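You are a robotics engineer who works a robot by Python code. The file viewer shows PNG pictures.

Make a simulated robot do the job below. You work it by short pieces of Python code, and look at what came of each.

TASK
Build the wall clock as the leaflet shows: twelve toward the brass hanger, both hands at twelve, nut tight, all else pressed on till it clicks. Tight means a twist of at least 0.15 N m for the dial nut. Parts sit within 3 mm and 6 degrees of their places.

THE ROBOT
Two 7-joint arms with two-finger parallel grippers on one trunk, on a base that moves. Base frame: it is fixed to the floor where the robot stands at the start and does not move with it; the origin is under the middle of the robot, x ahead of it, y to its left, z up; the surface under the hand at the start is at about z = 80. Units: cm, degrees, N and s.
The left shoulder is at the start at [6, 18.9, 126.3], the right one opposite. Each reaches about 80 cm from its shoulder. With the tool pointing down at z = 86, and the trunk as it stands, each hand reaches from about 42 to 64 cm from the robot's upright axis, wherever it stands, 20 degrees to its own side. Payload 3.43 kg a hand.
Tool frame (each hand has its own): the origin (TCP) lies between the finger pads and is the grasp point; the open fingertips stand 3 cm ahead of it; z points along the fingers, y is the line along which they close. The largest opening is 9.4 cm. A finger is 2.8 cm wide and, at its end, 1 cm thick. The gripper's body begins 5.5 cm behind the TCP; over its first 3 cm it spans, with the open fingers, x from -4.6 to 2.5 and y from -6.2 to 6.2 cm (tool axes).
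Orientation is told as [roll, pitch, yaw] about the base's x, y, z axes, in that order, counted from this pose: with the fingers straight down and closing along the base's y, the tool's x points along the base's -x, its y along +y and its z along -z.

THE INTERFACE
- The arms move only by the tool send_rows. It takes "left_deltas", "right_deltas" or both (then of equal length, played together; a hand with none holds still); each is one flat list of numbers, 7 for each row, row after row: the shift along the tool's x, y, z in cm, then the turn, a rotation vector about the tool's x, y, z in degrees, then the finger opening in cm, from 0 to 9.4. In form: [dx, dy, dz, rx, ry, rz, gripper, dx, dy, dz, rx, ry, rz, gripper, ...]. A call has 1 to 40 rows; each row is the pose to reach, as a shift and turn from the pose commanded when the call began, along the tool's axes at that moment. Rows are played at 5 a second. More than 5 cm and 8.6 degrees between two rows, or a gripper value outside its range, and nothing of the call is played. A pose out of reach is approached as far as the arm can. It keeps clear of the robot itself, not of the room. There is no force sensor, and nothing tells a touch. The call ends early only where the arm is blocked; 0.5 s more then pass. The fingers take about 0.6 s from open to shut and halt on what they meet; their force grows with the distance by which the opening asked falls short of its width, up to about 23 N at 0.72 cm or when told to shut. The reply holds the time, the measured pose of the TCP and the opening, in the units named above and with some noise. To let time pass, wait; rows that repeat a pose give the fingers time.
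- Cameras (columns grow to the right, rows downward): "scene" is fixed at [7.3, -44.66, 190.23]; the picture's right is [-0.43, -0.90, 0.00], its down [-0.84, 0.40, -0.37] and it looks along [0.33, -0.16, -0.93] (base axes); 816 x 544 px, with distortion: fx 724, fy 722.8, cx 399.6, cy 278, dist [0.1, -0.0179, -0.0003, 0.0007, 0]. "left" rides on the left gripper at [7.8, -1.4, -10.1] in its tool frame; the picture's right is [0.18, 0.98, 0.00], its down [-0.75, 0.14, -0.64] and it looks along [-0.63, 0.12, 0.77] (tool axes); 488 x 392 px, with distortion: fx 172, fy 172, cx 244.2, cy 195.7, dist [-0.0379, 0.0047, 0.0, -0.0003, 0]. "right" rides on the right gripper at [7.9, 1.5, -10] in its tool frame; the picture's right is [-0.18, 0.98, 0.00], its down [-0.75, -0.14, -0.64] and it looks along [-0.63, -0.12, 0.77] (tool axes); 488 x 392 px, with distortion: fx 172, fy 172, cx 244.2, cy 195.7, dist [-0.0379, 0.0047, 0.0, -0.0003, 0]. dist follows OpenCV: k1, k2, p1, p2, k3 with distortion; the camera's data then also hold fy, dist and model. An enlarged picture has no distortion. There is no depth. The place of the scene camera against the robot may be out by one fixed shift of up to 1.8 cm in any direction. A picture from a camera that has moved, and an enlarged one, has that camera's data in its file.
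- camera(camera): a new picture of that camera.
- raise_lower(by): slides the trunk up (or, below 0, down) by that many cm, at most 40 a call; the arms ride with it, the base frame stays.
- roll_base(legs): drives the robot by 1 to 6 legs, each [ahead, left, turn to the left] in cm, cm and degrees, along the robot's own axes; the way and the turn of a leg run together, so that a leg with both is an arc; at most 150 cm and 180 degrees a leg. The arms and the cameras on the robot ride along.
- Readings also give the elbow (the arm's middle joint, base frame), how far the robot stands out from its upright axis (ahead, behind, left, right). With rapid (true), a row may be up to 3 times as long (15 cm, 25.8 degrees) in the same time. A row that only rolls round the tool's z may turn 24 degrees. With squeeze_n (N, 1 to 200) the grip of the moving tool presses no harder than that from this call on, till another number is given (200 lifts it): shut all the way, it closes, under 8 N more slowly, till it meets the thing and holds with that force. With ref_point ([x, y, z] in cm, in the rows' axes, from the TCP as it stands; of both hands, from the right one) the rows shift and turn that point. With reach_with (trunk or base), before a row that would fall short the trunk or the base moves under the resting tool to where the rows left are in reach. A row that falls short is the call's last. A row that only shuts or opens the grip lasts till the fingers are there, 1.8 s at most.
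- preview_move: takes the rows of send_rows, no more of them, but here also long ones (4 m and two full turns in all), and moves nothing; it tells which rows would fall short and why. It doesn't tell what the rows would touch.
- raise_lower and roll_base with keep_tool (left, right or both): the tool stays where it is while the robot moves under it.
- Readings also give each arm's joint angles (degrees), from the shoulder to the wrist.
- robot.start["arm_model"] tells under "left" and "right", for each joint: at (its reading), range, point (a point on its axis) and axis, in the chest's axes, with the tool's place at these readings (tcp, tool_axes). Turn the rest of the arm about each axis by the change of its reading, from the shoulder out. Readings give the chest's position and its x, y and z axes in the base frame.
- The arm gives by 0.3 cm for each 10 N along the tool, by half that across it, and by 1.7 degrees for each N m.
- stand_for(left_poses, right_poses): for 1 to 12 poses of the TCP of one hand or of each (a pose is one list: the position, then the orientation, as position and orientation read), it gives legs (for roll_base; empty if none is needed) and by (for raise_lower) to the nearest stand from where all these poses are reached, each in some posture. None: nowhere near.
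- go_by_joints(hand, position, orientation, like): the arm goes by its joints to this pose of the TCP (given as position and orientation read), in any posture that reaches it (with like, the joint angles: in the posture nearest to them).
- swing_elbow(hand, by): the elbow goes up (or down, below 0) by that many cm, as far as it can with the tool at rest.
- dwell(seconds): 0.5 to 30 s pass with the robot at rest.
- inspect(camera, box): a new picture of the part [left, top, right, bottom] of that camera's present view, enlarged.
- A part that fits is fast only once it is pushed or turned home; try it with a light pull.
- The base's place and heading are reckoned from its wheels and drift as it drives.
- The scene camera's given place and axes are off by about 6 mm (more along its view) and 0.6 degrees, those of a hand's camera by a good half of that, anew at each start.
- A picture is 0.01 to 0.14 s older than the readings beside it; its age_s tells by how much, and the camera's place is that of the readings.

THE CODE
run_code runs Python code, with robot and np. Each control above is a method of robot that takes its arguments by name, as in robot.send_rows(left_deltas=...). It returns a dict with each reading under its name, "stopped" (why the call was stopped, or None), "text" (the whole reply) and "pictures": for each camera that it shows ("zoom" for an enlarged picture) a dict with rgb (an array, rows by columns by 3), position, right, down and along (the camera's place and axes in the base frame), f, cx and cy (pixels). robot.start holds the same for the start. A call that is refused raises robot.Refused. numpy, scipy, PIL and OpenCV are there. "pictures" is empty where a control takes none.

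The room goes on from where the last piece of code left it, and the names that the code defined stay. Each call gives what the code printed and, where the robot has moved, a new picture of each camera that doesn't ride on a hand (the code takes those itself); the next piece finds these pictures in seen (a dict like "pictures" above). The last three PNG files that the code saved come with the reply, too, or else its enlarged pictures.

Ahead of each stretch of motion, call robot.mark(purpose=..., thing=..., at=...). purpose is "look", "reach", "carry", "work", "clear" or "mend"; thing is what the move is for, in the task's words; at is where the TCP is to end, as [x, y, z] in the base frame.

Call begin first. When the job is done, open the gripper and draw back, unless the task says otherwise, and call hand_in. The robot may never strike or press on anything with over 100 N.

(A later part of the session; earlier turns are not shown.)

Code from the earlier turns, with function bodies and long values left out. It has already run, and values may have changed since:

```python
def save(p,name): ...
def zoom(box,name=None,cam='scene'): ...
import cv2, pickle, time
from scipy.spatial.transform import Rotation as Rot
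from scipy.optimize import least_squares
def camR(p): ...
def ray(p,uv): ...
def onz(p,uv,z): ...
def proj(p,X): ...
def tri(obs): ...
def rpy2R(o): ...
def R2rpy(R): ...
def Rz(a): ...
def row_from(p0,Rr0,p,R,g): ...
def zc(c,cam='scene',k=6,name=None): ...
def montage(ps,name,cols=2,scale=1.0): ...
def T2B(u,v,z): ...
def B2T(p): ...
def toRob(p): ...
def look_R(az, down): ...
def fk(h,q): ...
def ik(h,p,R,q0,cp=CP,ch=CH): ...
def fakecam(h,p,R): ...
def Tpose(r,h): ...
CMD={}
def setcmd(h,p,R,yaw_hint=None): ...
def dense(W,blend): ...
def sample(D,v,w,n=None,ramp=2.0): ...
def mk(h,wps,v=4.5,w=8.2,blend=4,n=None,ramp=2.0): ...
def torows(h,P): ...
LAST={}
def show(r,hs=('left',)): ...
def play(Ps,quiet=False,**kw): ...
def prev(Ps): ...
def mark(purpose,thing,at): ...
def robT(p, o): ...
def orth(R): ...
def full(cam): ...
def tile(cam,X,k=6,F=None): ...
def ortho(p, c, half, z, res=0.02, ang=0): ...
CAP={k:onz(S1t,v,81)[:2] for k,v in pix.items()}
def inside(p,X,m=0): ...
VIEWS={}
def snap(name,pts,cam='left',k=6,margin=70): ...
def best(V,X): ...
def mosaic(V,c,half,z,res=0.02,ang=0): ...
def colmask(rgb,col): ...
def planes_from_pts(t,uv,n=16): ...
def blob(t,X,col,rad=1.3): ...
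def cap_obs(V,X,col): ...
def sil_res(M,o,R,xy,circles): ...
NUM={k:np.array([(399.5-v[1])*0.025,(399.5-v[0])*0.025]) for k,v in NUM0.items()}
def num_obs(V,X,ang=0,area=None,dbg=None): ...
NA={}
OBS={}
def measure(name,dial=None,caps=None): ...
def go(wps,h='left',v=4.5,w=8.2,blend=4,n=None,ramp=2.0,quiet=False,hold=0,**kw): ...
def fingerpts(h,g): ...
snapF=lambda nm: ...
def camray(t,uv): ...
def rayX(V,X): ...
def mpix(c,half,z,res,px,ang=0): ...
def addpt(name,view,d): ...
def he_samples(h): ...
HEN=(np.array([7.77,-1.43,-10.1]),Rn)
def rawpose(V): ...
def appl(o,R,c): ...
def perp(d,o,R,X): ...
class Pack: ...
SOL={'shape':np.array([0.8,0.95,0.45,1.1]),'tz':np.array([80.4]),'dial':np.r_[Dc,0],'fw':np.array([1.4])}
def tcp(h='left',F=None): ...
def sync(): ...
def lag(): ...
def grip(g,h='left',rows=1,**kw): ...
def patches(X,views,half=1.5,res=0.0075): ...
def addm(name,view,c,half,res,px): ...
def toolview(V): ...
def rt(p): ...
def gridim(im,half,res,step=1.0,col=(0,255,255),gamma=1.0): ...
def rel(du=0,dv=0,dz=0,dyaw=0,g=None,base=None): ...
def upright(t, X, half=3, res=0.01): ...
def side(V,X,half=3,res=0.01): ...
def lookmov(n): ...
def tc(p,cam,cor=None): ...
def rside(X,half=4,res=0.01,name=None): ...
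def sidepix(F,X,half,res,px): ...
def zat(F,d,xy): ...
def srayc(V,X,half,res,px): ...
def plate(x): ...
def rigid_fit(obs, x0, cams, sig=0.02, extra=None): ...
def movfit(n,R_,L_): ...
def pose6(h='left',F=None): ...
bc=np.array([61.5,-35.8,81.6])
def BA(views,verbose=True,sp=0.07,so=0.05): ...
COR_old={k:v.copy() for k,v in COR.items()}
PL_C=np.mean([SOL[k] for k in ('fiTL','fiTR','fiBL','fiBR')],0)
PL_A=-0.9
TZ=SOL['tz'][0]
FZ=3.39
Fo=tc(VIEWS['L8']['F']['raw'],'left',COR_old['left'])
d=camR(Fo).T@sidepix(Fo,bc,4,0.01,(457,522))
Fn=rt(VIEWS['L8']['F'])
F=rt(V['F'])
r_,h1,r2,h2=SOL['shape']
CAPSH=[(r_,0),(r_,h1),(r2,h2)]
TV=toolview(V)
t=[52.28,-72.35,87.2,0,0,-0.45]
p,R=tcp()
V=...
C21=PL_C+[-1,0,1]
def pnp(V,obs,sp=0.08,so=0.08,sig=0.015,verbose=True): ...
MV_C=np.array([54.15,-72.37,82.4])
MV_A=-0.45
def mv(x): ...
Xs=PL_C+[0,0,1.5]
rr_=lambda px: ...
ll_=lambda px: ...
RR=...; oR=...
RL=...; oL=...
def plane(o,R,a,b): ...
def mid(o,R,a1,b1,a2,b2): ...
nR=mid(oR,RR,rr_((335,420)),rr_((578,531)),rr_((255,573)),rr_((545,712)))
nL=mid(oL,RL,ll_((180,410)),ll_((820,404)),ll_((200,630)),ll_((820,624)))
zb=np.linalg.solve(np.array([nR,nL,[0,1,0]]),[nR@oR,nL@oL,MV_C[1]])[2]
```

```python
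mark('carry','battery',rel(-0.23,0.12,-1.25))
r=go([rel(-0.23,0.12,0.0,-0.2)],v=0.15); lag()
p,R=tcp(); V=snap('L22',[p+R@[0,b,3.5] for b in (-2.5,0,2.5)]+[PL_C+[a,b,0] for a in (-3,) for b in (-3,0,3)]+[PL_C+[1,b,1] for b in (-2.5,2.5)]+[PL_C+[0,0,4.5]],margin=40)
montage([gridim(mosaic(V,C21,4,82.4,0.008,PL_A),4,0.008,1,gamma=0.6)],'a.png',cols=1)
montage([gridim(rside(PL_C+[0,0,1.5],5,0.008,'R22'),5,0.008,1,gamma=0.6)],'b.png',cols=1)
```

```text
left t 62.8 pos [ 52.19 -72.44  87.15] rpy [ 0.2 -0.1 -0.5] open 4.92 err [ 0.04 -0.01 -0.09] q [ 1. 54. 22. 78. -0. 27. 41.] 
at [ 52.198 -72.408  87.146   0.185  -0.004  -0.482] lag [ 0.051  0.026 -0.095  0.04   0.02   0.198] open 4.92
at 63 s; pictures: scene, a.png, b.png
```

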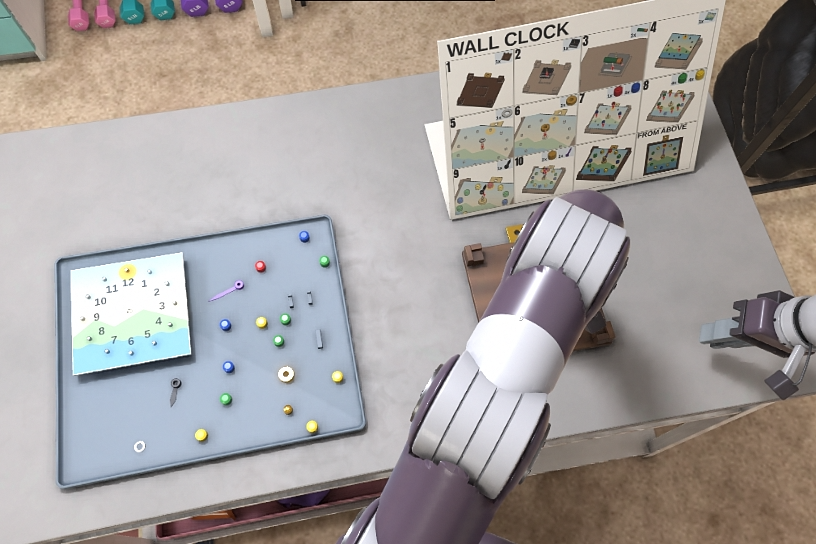

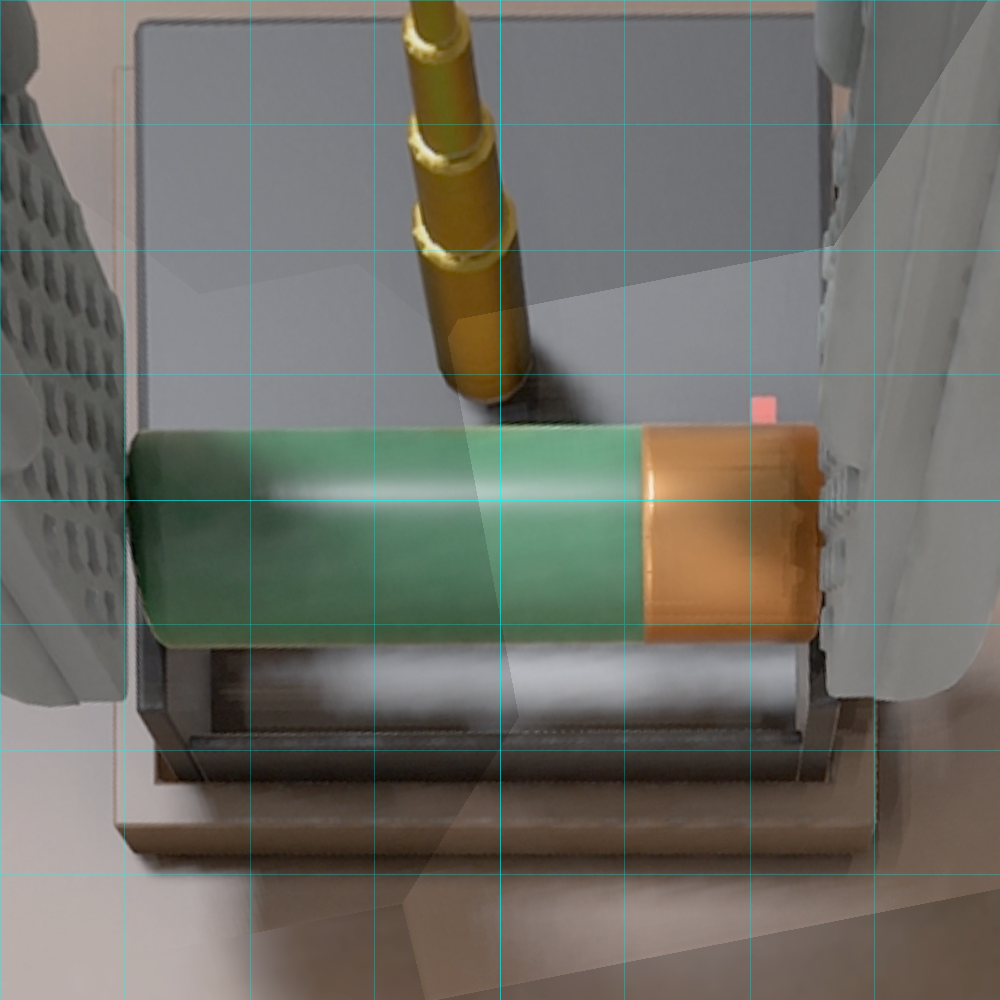

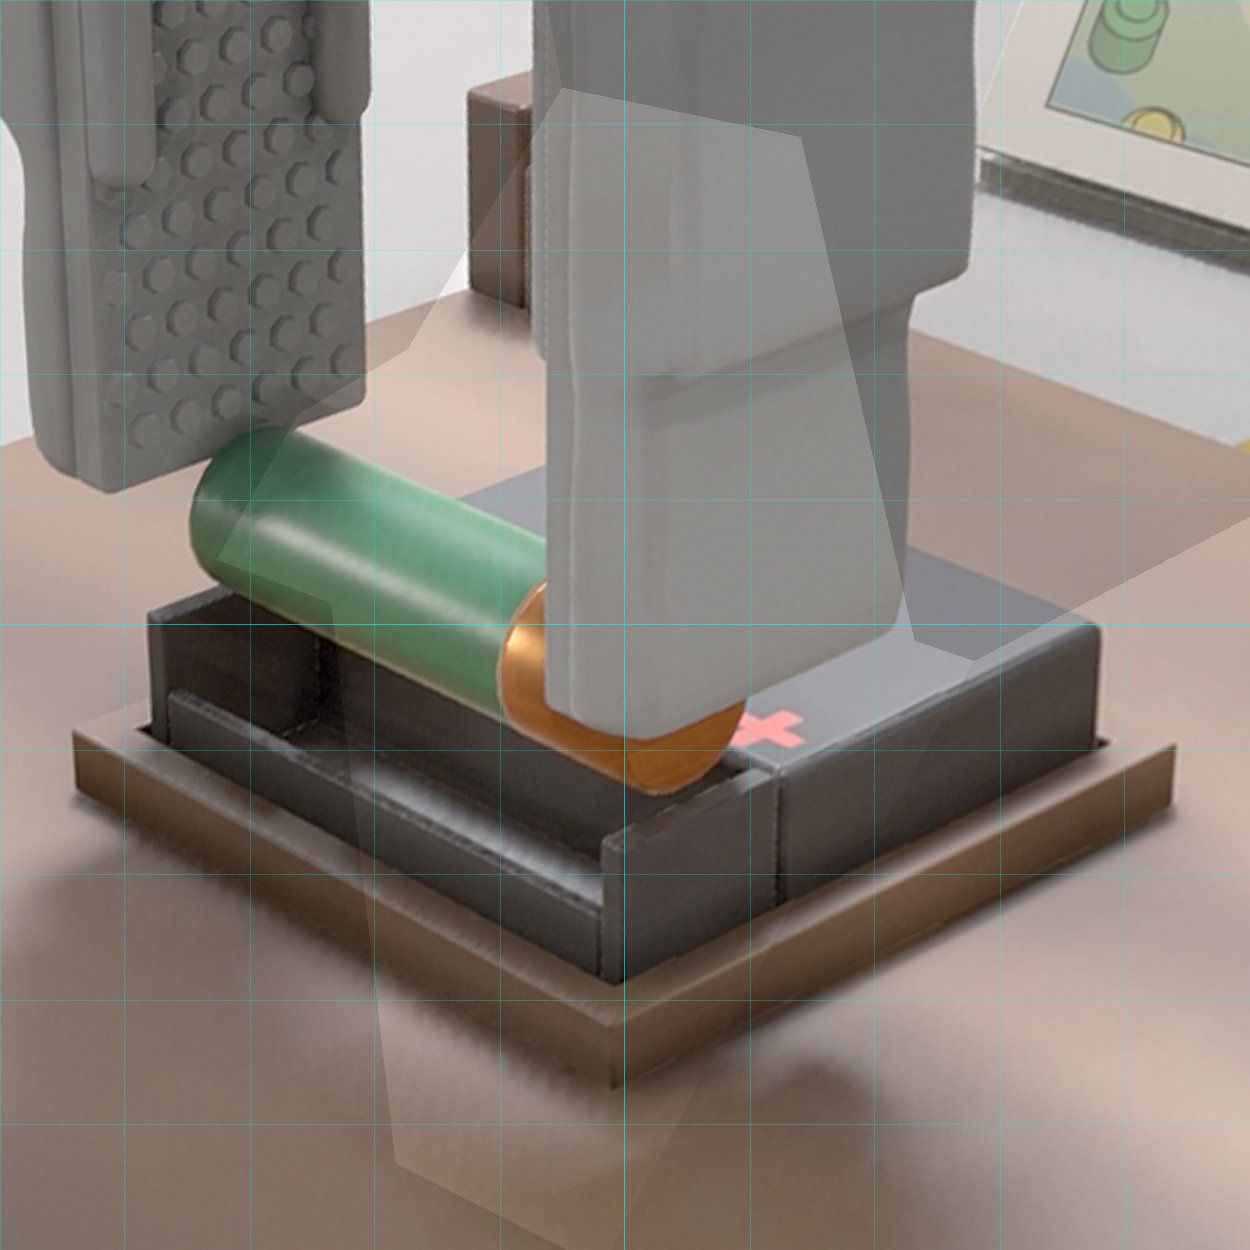

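```python
mark('carry','battery',rel(0,0.01,-1.25))
r=go([rel(0,0.01,-1.25)],v=0.3); lag()
montage([gridim(rside(PL_C+[0,0,1.5],5,0.008,'R23'),5,0.008,1,gamma=0.6)],'b.png',cols=1)
```

```text
left t 64.5 pos [ 52.14 -72.36  86.1 ] rpy [ 0.2 -0.1 -0.5] open 4.92 err [-0.    0.06  0.11] q [ 1. 55. 22. 77. -0. 26. 41.] 
at [ 52.153 -72.324  86.101   0.198   0.025  -0.458] lag [0.006 0.1   0.109 0.053 0.049 0.222] open 4.92
at 65 s; pictures: scene, b.png
```

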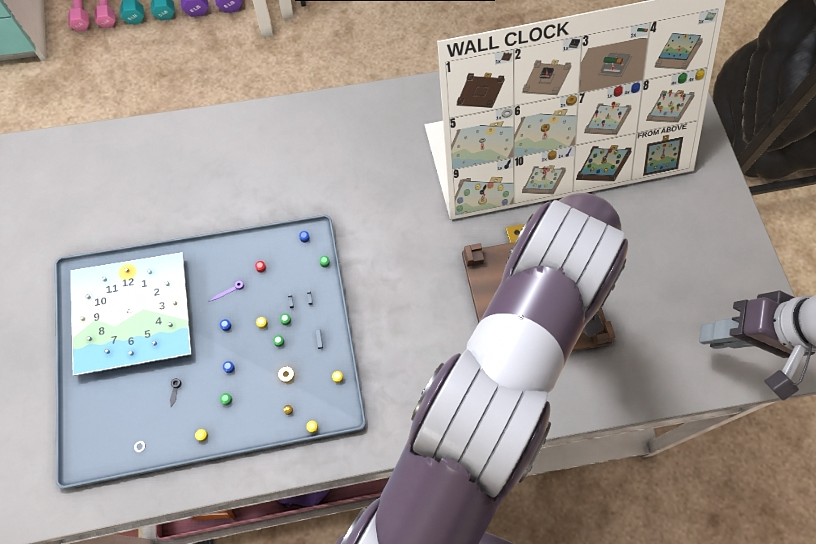

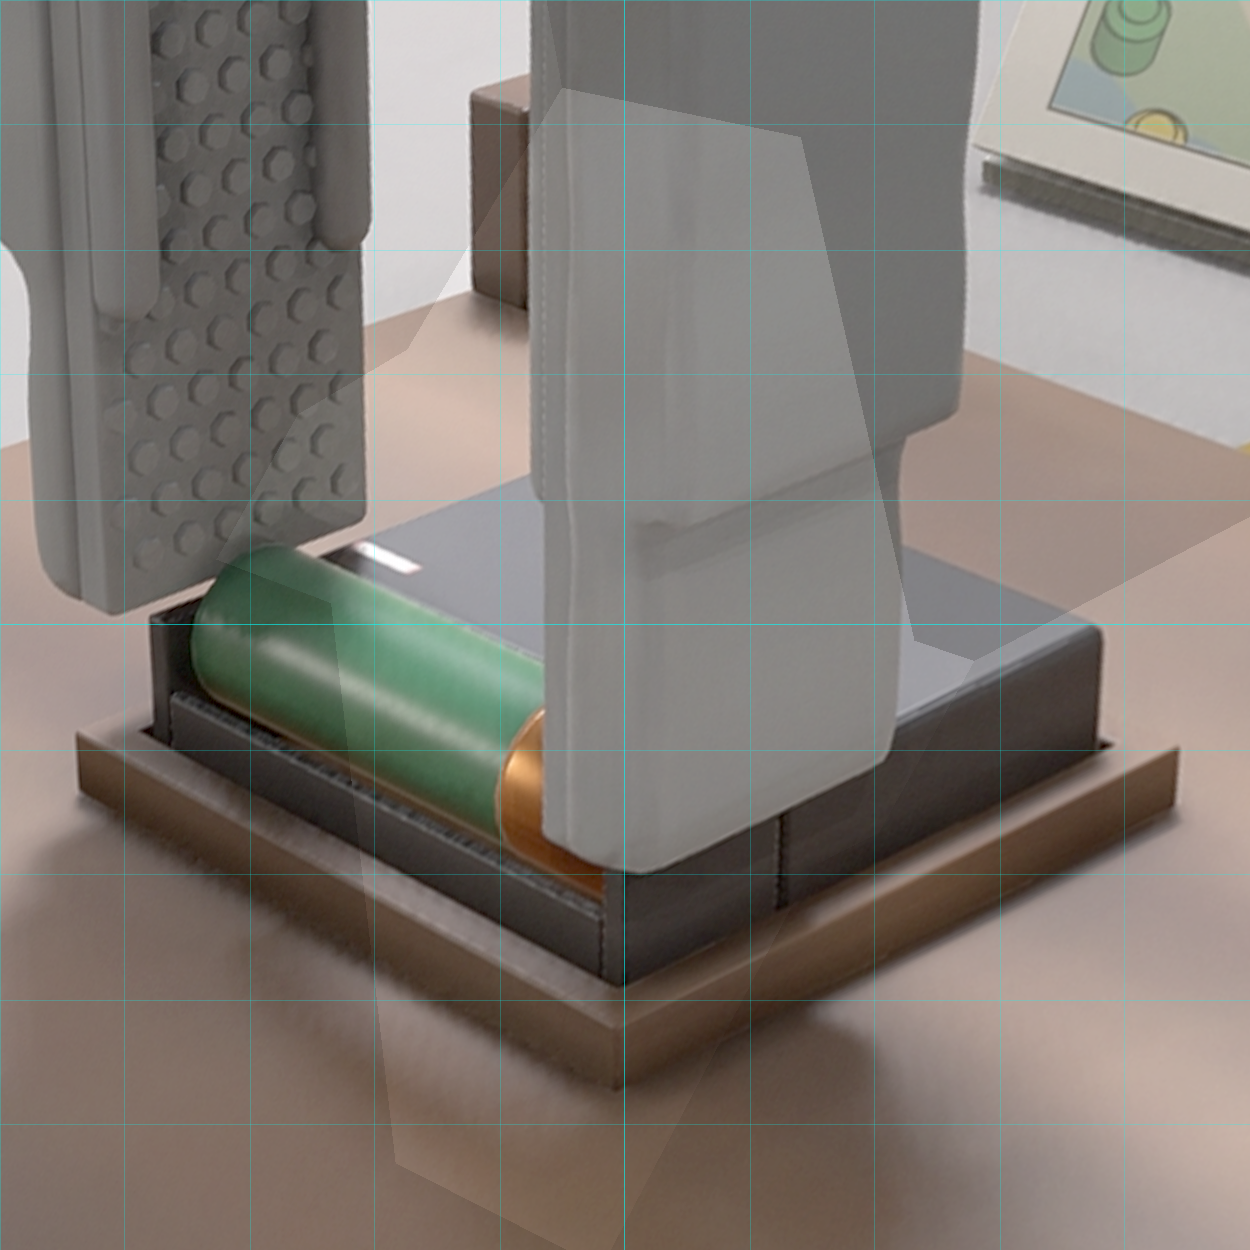

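```python
b=CMD['left'].copy()
mark('work','battery',rel(-0.72,0,-0.6))
r=go([rel(0,0,0.15,g=5.6),rel(0,0,0.3,g=5.8),rel(-0.72,0,1.1,g=4.5)],v=0.5,blend=0.1,quiet=True)
r=grip(0); lag()
A=rside(PL_C+[0,0,1.5],5,0.0125)
r=go([rel(-0.72,0,-0.6,base=b)],v=0.35); lag()
B=rside(PL_C+[0,0,1.5],5,0.0125)
montage([gridim(i,5,0.0125,1,gamma=0.7) for i in (A,B)],'b.png')
```

```text
left t 67.3 pos [ 51.37 -72.41  87.06] rpy [ 0.3  0.1 -0.4] open 0.0 err [-0.06  0.01 -0.03] q [ 0. 53. 23. 79. -1. 25. 42.] 
at [ 51.381 -72.389  87.011   0.287   0.054  -0.395] lag [-0.046  0.034 -0.08   0.142  0.078  0.286] open 0.0
left t 68.9 pos [ 51.39 -72.31  85.84] rpy [ 0.3 -0.3 -0.3] open 0.0 err [-0.04  0.11  0.45] q [ 0. 55. 23. 78. -1. 25. 42.] 
at [ 51.408 -72.317  85.819   0.196  -0.276  -0.355] lag [-0.019  0.107  0.428  0.051 -0.253  0.325] open 0.0
at 69 s; pictures: scene, b.png
```

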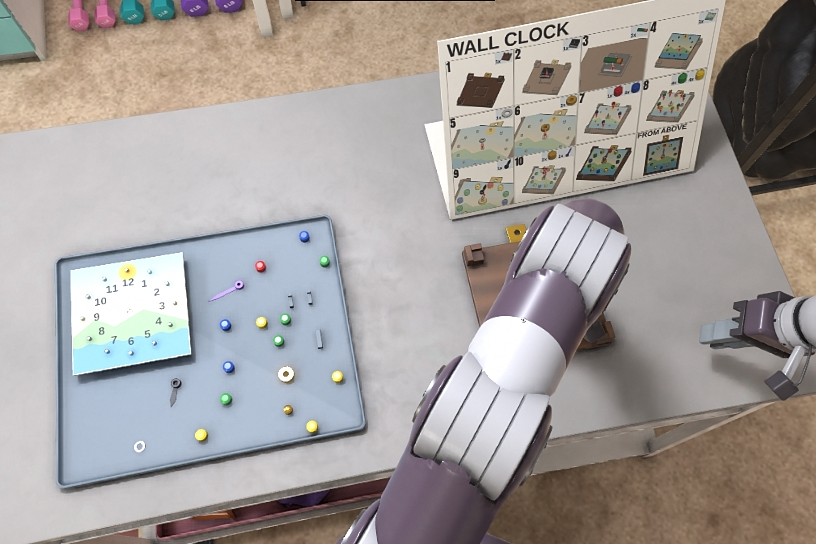

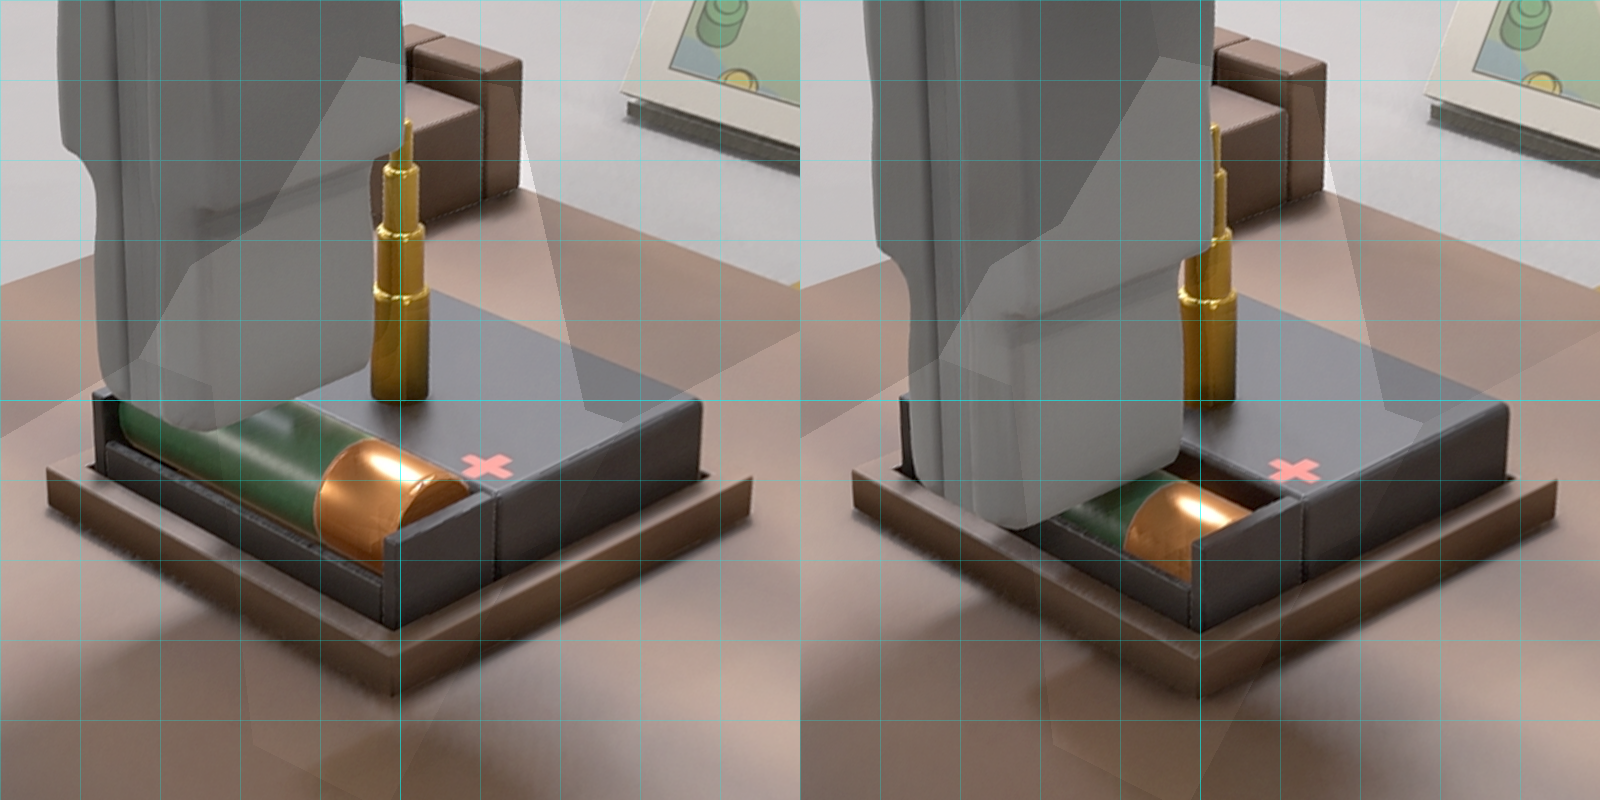

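```python
def dial_pts(D): return [D[:3]+Rz(D[3])@np.r_[NUM[k],0] for k in NUM]
def num_all(V,D,tilt=None):
    # rays to the numerals' centres; D = x,y,z,yaw ; two passes with a common shift
    out={}
    def one(sh):
        o={}
        for k in NUM:
            X=D[:3]+(Rz(D[3])@np.r_[NUM[k],0] if tilt is None else tilt@np.r_[NUM[k],0])+sh
            a=num_obs(V,X,D[3],NA[k])
            if a is not None: o[k]=(a[0],a[1]-X)
        return o
    o=one(np.zeros(3))
    if len(o):
        sh=np.median([v[1] for v in o.values()],0); o2=one(sh)
        o={k:v for k,v in o2.items() if np.linalg.norm(v[1])<0.25}
    return {k:v[0] for k,v in o.items()}
def dial_fit(items,D,free_tilt=False,zsig=0.05,verbose=True):
    # items: (o,R,{k:ray})
    def f(x):
        R=Rot.from_euler('xyz',x[3:6],degrees=True).as_matrix()
        r=[perp(d,o,Rc,x[:3]+R@np.r_[NUM[k],0])/0.008 for o,Rc,ob in items for k,d in ob.items()]
        return np.concatenate(r+[x[3:5]/(20 if free_tilt else 0.02),[(x[2]-D[2])/zsig]])
    s=least_squares(f,np.r_[D[:3],0,0,D[3]],loss='soft_l1',f_scale=2)
    if verbose: print('dial',s.x,'rms',round(float(np.sqrt(np.mean(s.fun[:-3]**2))*0.008),4),'n',[len(i[2]) for i in items])
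    return s.x
def cam_of(V): F=rt(V['F']); return F['position'],camR(F)
D=SOL['dial'].copy()
Sd=snap('S24',dial_pts(D),'scene',margin=60)
x=dial_fit([(*cam_of(Sd),num_all(Sd,D))],D,zsig=0.001)
D=np.r_[x[:3],x[5]]
im=mosaic(Sd,D,9,D[2]+0.75,0.015,D[3])
PR_=6.9
for h in range(12):
    a=np.radians(-30*h); cv2.circle(im,(int(round(599.5-PR_*np.sin(a)/0.015)),int(round(599.5-PR_*np.cos(a)/0.015))),20,(255,0,0),1)
save({'rgb':im},'a.png')
peg=lambda D,h,R=None: D[:3]+Rz(D[3]-30*h)@np.array([R or PR_,0,0])
P3=peg(D,3); print(P3)
mark('clear','battery',rel(dz=6))
mark('reach','dial',[P3[0],P3[1],88.2])
r=go([rel(0,0,6.6,g=0.5),[P3[0],P3[1],92,0,0,D[3],2.4],[P3[0],P3[1],88.2,0,0,D[3],2.4]],blend=[2.5,3]); sync()
V=snap('L24',dial_pts(D)+[P3+[0,0,.5]],margin=80)
ob=num_all(V,D); x=dial_fit([(*cam_of(V),ob)],D,zsig=1)
D2=np.r_[x[:3],x[5]]
montage([gridim(mosaic(V,peg(D2,3),3,D2[2],0.0075,D2[3]),3,0.0075,0.5,gamma=0.8),gridim(side(V,peg(D2,4),1.5,0.00375),1.5,0.00375,0.5)],'b.png')
montage([gridim(rside(PL_C+[0,0,1.5],5,0.008,'R24'),5,0.008,1,gamma=0.6)],'c.png',cols=1)
```

```text
dial [ 63.488 -10.224  82.517   0.003  -0.004  -1.231] rms 0.0023 n [12]
[ 63.34  -17.122  82.517]
left t 72.9 pos [ 63.28 -16.92  88.14] rpy [-0.2  0.1 -1.5] open 2.43 err [-0.05  0.21 -0.06] q [ 73.  66.  13.  59.   0.  42. -32.] 
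sync [ 63.265 -16.884  88.119  -0.212   0.166  -1.505] was off [-0.075  0.238 -0.081 -0.212  0.166 -0.275]
dial [ 63.464 -10.151  82.37    0.002   0.003  -1.251] rms 0.0044 n [8]
at 73 s; pictures: scene, a.png, b.png, c.png
```

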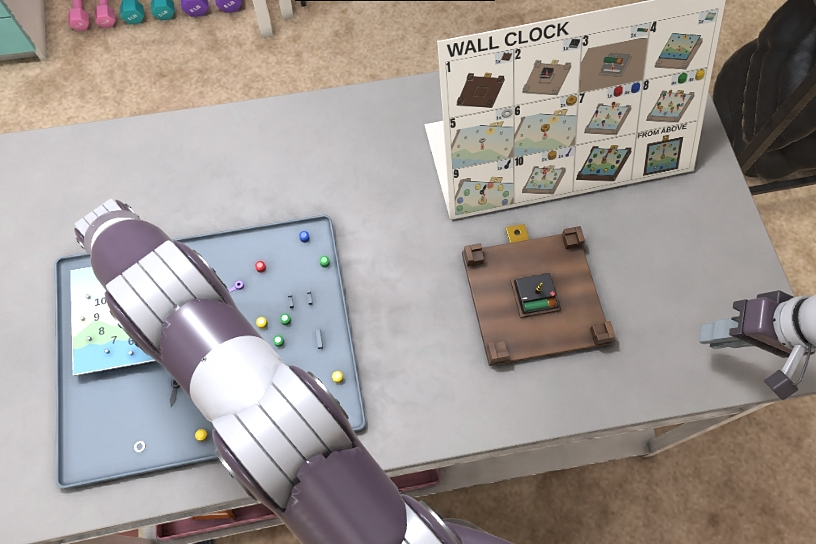

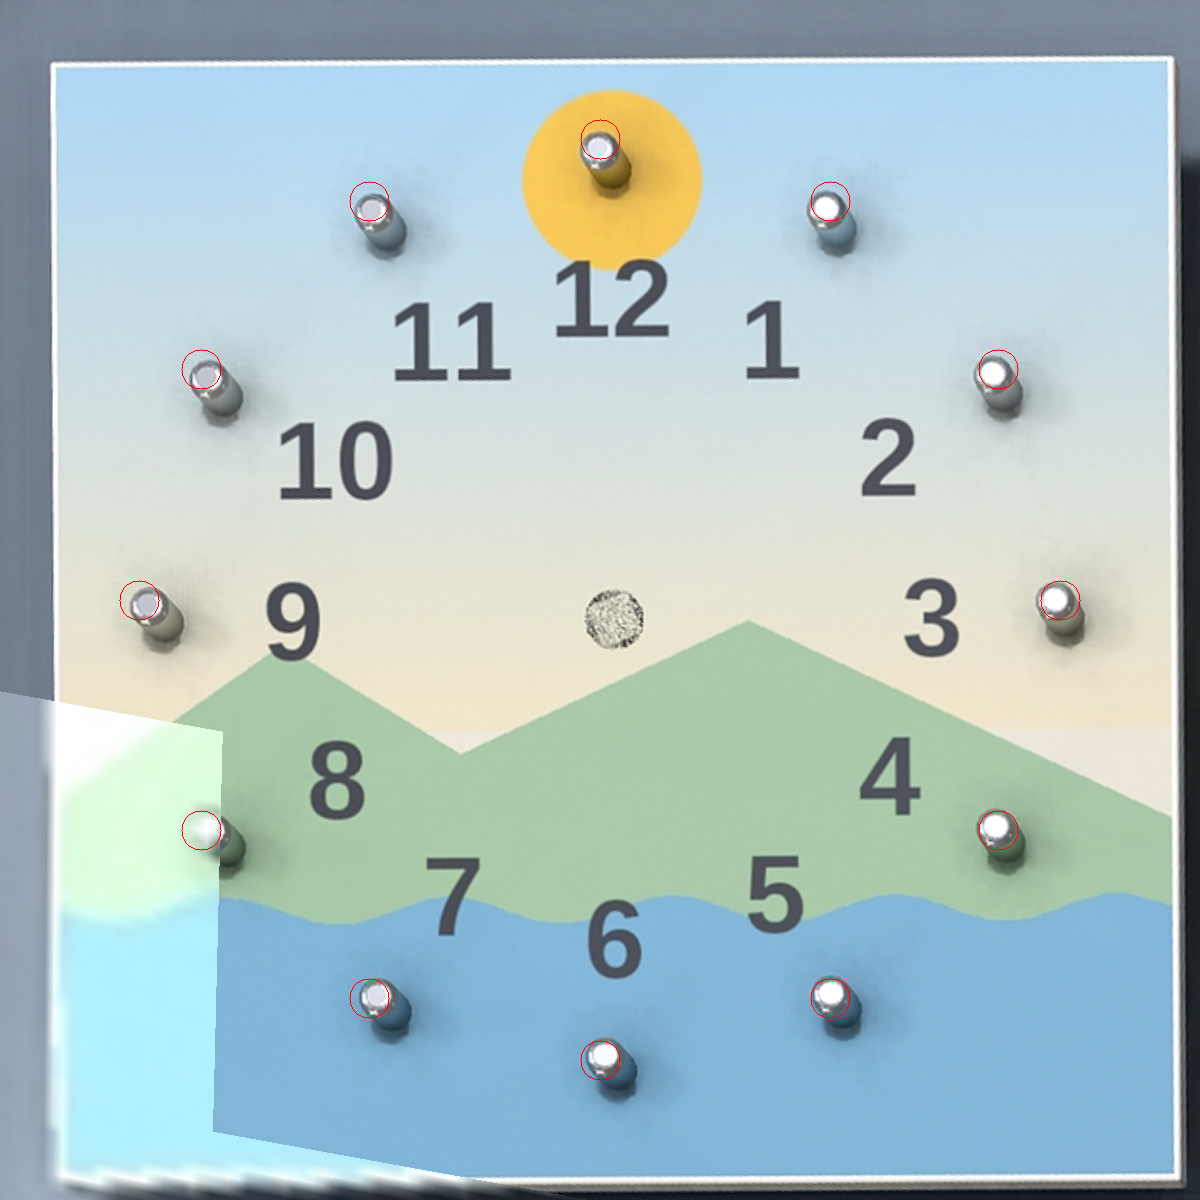

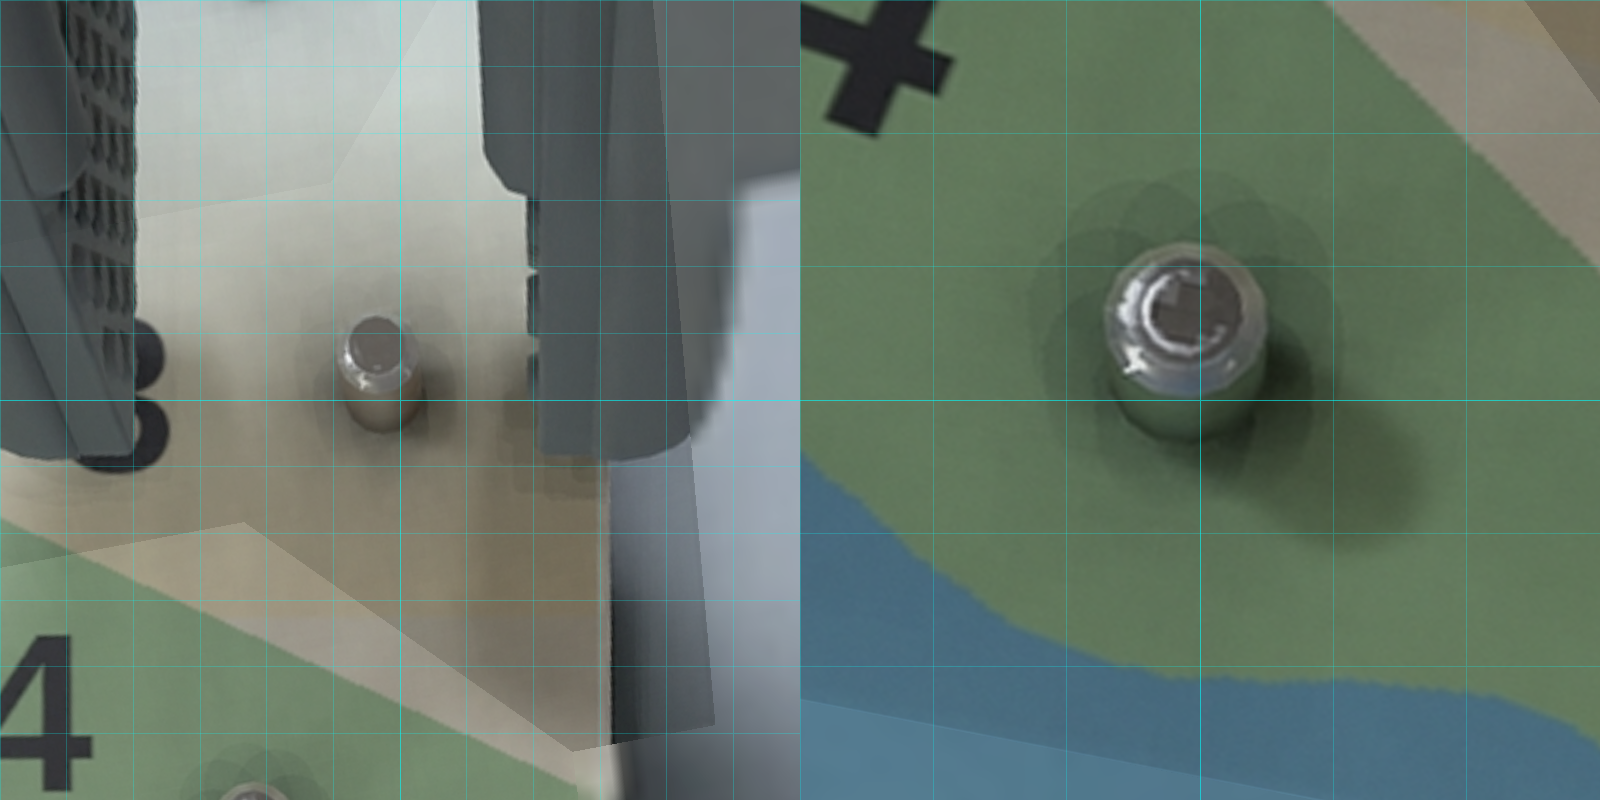

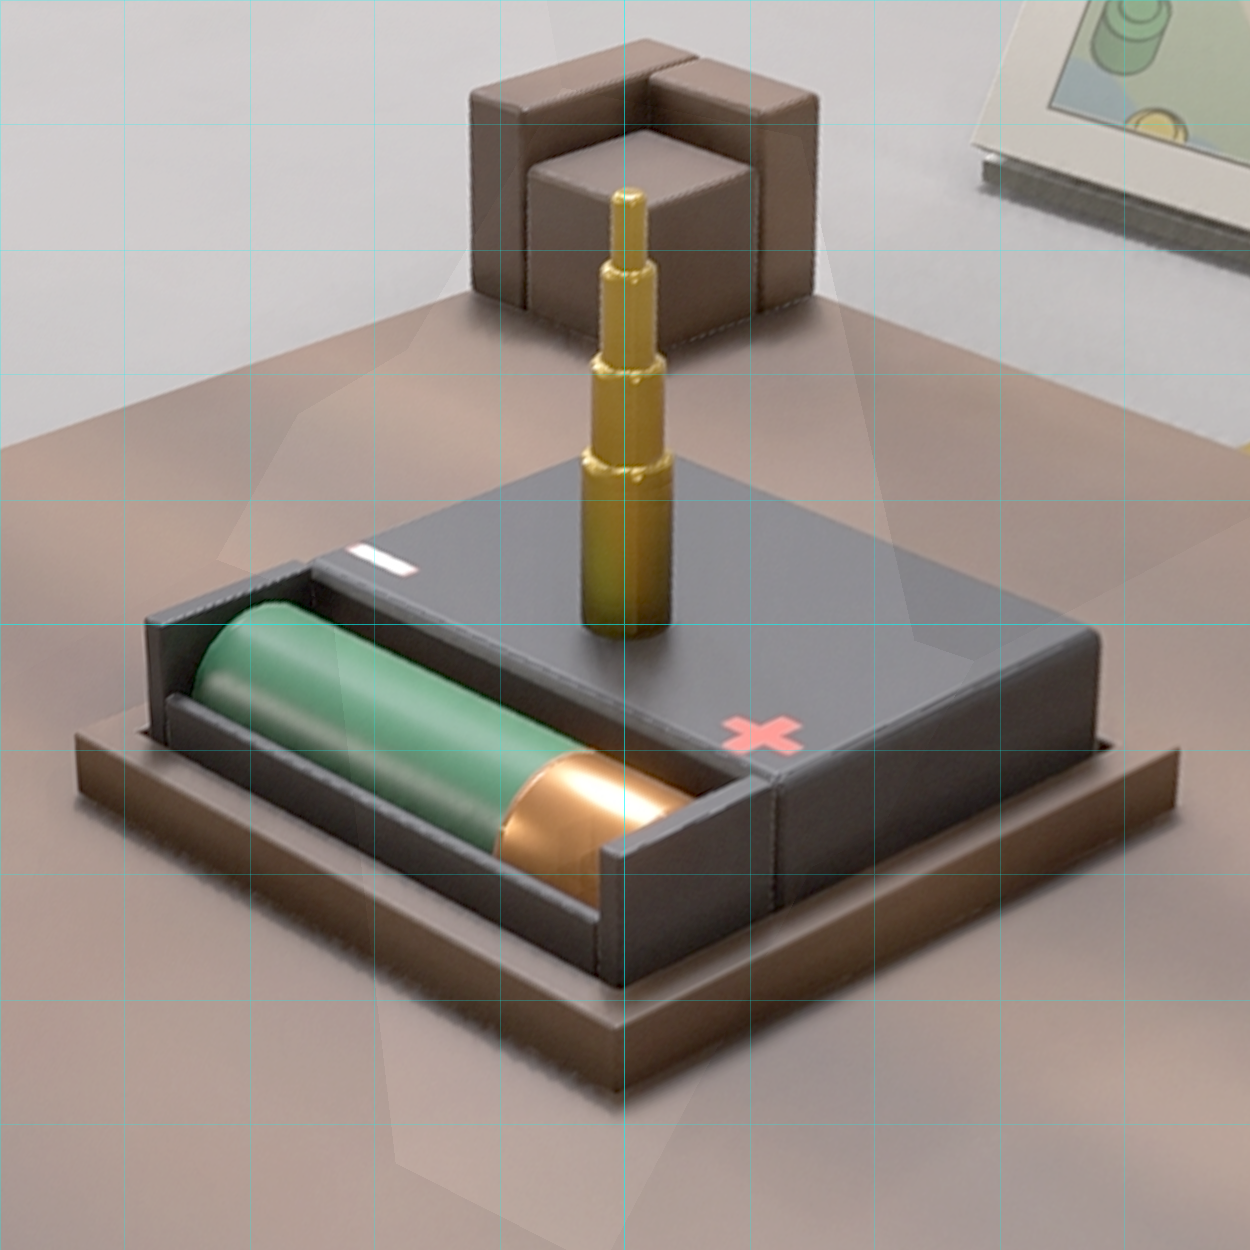

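```python
def blendraw(p):
    o=np.array(p['position'],float); Rc=orth(camR(p)); Rt=rpy2R(LAST['left_orientation']); o2=np.array(LAST['left_position'])+Rt@HEN[0]
    R=orth(Rc+Rt@HEN[1]); d=dict(p); d.update(position=0.3*o+0.7*o2,right=R[:,0],down=R[:,1],along=R[:,2]); return d
def full(cam):
    p=robot.camera(camera=cam)['pictures'][cam]
    return tc(blendraw(p) if cam=='left' else p,cam)
def tile(cam,X,k=6,F=None):
    F=F or full(cam); p=zc(proj(F,X),cam,k)
    return tc(blendraw(p) if cam=='left' else p,cam)
def pose6(h='left',F=None):
    p,R=tcp(h,F); o=R2rpy(R); o[2]+=360*np.round((CMD[h][5]-o[2])/360); return np.r_[p,o]
tp,tR_=tcp('left',V['F']); pg=mpix(peg(D2,3),3,D2[2],0.0075,(383,393),D2[3]); dl=pg+[0,0,FZ]-tp; print(pg,tp,dl)
# put the numerals' layout in the dial's own axes
hc=onz(rt(Sd['F']),proj(rt(Sd['F']),mpix(D,9,D[2]+0.75,0.015,(614,619),D[3])),D[2]); off=(Rz(-D[3])@(hc-D[:3]))[:2]; print(off)
for k in NUM: NUM[k]=(Rz(-0.25)@np.r_[NUM[k]-off,0])[:2]
D=np.r_[hc,D[3]+0.25]; PR_=6.8; print(D)
t=np.r_[CMD['left'][:3]+dl,0,0,D[3],2.0]
mark('reach','dial',t)
r=go([np.r_[t[:2],t[2]+1.0,t[3:]],t],v=0.8,blend=0.5); lag()
V=snap('L25',dial_pts(D)+[peg(D,3)+[0,0,.5]],margin=80)
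x=dial_fit([(*cam_of(V),num_all(V,D))],D,zsig=1,free_tilt=True); tp,_=tcp('left',V['F']); print('tip over dial',tp[2]-FZ-x[2], 'peg-tcp',peg(np.r_[x[:3],x[5]],3)-tp)
montage([gridim(mosaic(V,peg(D,3),3,D[2],0.0075,D[3]),3,0.0075,0.5,gamma=0.8)],'b.png',cols=1)
```

```text
[ 63.365 -16.926  82.37 ] [ 63.184 -16.751  88.033] [ 0.181 -0.176 -2.274]
[0.018 0.021]
[ 63.506 -10.203  82.517  -0.981]
left t 74.2 pos [ 63.6  -17.01  85.89] rpy [ 0.1 -0.3 -0.9] open 2.02 err [0.15 0.05 0.04] q [ 73.  69.  13.  56.   0.  41. -31.] 
at [ 63.586 -17.05   85.88    0.152  -0.274  -0.972] lag [ 0.14   0.009  0.035  0.152 -0.274  0.008] open 2.02
dial [ 63.551 -10.26   82.488   0.026   0.021  -0.976] rms 0.0029 n [8]
tip over dial 0.0016865179069469605 peg-tcp [-0.15  -0.009 -3.392]
at 74 s; pictures: scene, b.png
```

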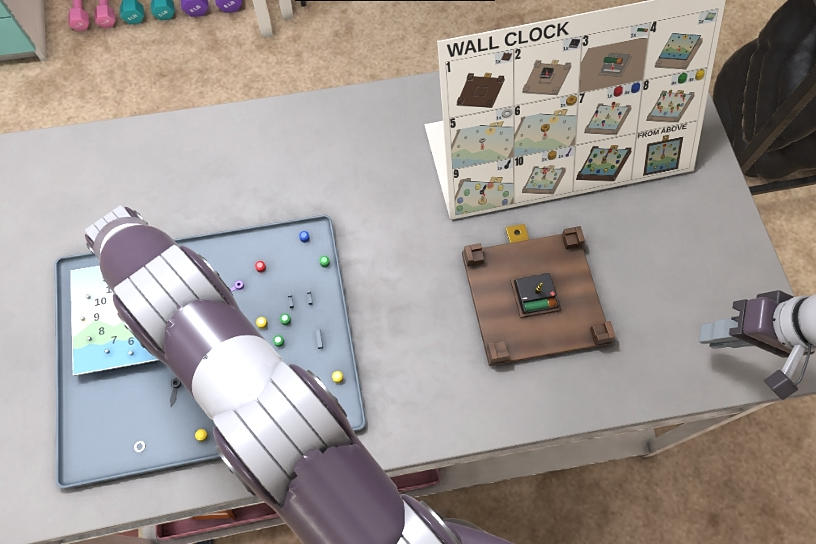

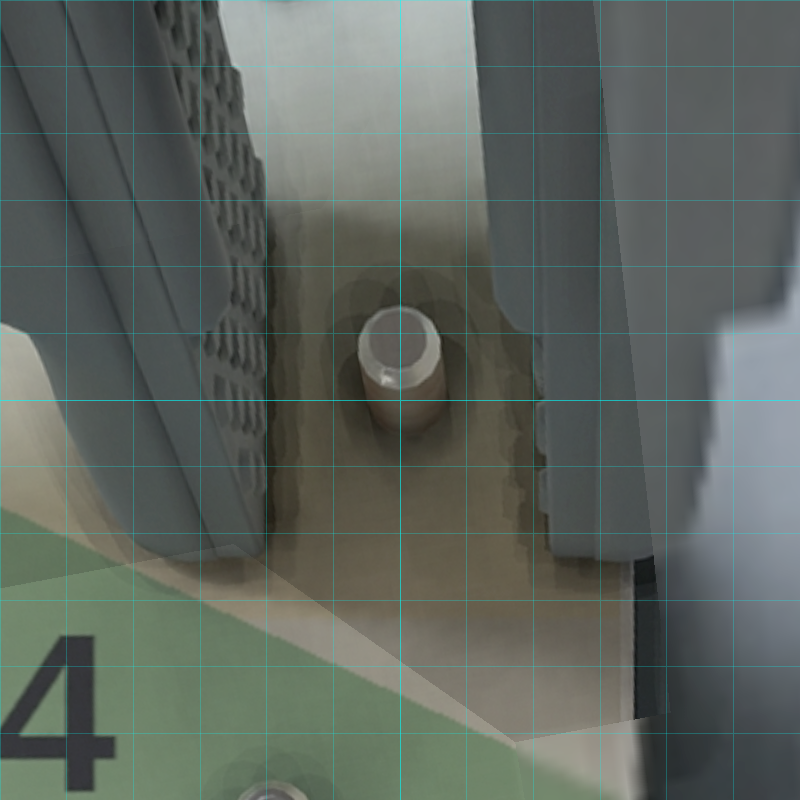

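```python
r=grip(0)
mark('carry','dial',rel(dz=1.5))
r=go([rel(0,0,1.5)],v=0.5); lag()
def held_dial(name,guess,tilt=(0,0)):
    Rg=Rot.from_euler('xyz',[tilt[0],tilt[1],guess[3]],degrees=True).as_matrix()
    V=snap(name,[guess[:3]+Rg@np.r_[NUM[k],0] for k in NUM],margin=80)
    ob=num_all(V,guess,Rg)
    x=dial_fit([(*cam_of(V),ob)],guess,zsig=3,free_tilt=True)
    Rg=Rot.from_euler('xyz',x[3:6],degrees=True).as_matrix(); g2=np.r_[x[:3],x[5]]
    ob=num_all(V,g2,Rg); x=dial_fit([(*cam_of(V),ob)],g2,zsig=3,free_tilt=True)
    return V,x,ob
try:
    V,x,ob=held_dial('L26',D+[0,0,1.2,0],(-2,0))
except Exception as e: print('fit failed',e)
save(VIEWS['L26']['F'],'a.png')
montage([gridim(mosaic(VIEWS['L26'],peg(D,3),3,D[2]+1.5,0.0075,D[3]),3,0.0075,0.5,gamma=0.8)],'b.png',cols=1)
```

```text
left t 74.8 pos [ 63.56 -17.03  85.87] rpy [ 0.2 -0.2 -0.5] open 0.53 err [0.12 0.03 0.02] q [ 73.  69.  13.  56.  -0.  41. -31.] 
left t 76.5 pos [ 63.46 -17.21  87.38] rpy [ 0.1 -0.1 -0.5] open 0.53 err [ 0.01 -0.15  0.03] q [ 73.  67.  14.  58.   0.  41. -31.] 
at [ 63.493 -17.167  87.316   0.084  -0.081  -0.549] lag [ 0.048 -0.108 -0.029  0.084 -0.081  0.431] open 0.53
dial [ 63.507 -10.401  83.751  -1.614   0.039  -0.919] rms 0.0031 n [9]
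dial [ 63.507 -10.401  83.752  -1.617   0.045  -0.915] rms 0.0032 n [9]
at 76 s; pictures: scene, a.png, b.png
```

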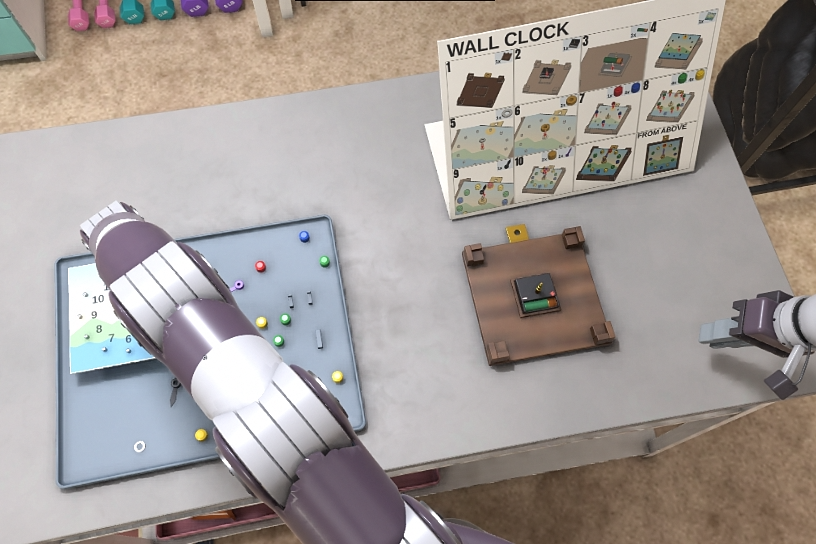

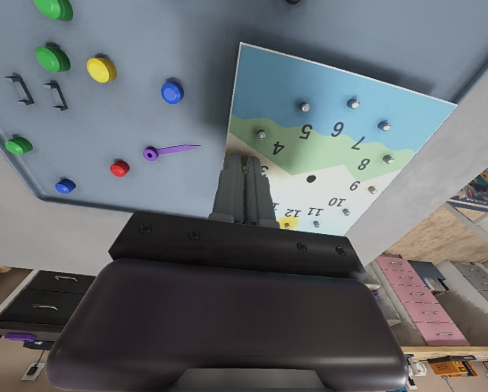

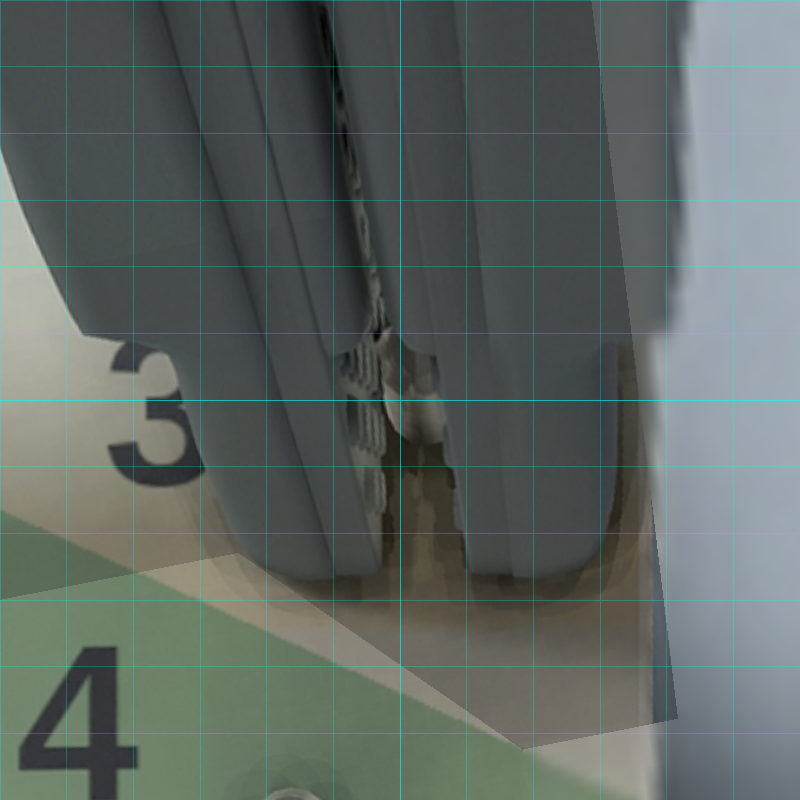

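```python
Sp=snap('S27',[PL_C+[a,b,1.8] for a in (-8.6,8.6) for b in (-8.6,8.6)]+[PL_C+[0,0,1]],'scene',margin=100)
cs=[(8.6,8.6),(8.6,-8.6),(-8.6,8.6),(-8.6,-8.6)]
montage([gridim(mosaic(Sp,plate([a,b,0]),2,83.2,0.008,PL_A),2,0.008,0.5,gamma=0.8) for a,b in cs],'a.png')
tp,_=tcp('left',V['F']); relD=x[:3]-tp; print(relD)
t=[PL_C[0]-relD[0],PL_C[1]-relD[1],90.6,1.6,0,-0.95]
mark('carry','dial',[t[0],t[1],86.1])
r=go([rel(0,0,4.5),np.r_[t[:2],92,t[3:],0],t],v=3.2,blend=[2,1],ramp=3); sync()
V,x,ob=held_dial('L27',np.r_[PL_C[:2],87.2,-0.9])
V['tiles']+=[tile('left',plate([-8.6,b,1.8])) for b in (-8.6,8.6)]
save(V['F'],'b.png')
montage([gridim(rside(PL_C+[0,0,3.5],12,0.02,'R27'),12,0.02,2,gamma=0.8)],'c.png',cols=1)
```

```text
[ 0.014  6.766 -3.564]
left t 82.5 pos [ 54.55 -79.27  90.33] rpy [ 1.9  0.  -0.7] open 0.49 err [ 0.45 -0.17 -0.27] q [-4. 60. 16. 61. -2. 44. 47.] 
sync [ 54.528 -79.217  90.302   1.885   0.012  -0.641] was off [ 0.432 -0.111 -0.298  0.285  0.012  0.309]
dial [ 54.861 -72.369  86.913  -0.727  -1.464  -3.762] rms 0.0 n [3]
dial [ 54.865 -72.353  86.808  -0.896  -0.28   -3.636] rms 0.0025 n [9]
at 83 s; pictures: scene, a.png, b.png, c.png
```

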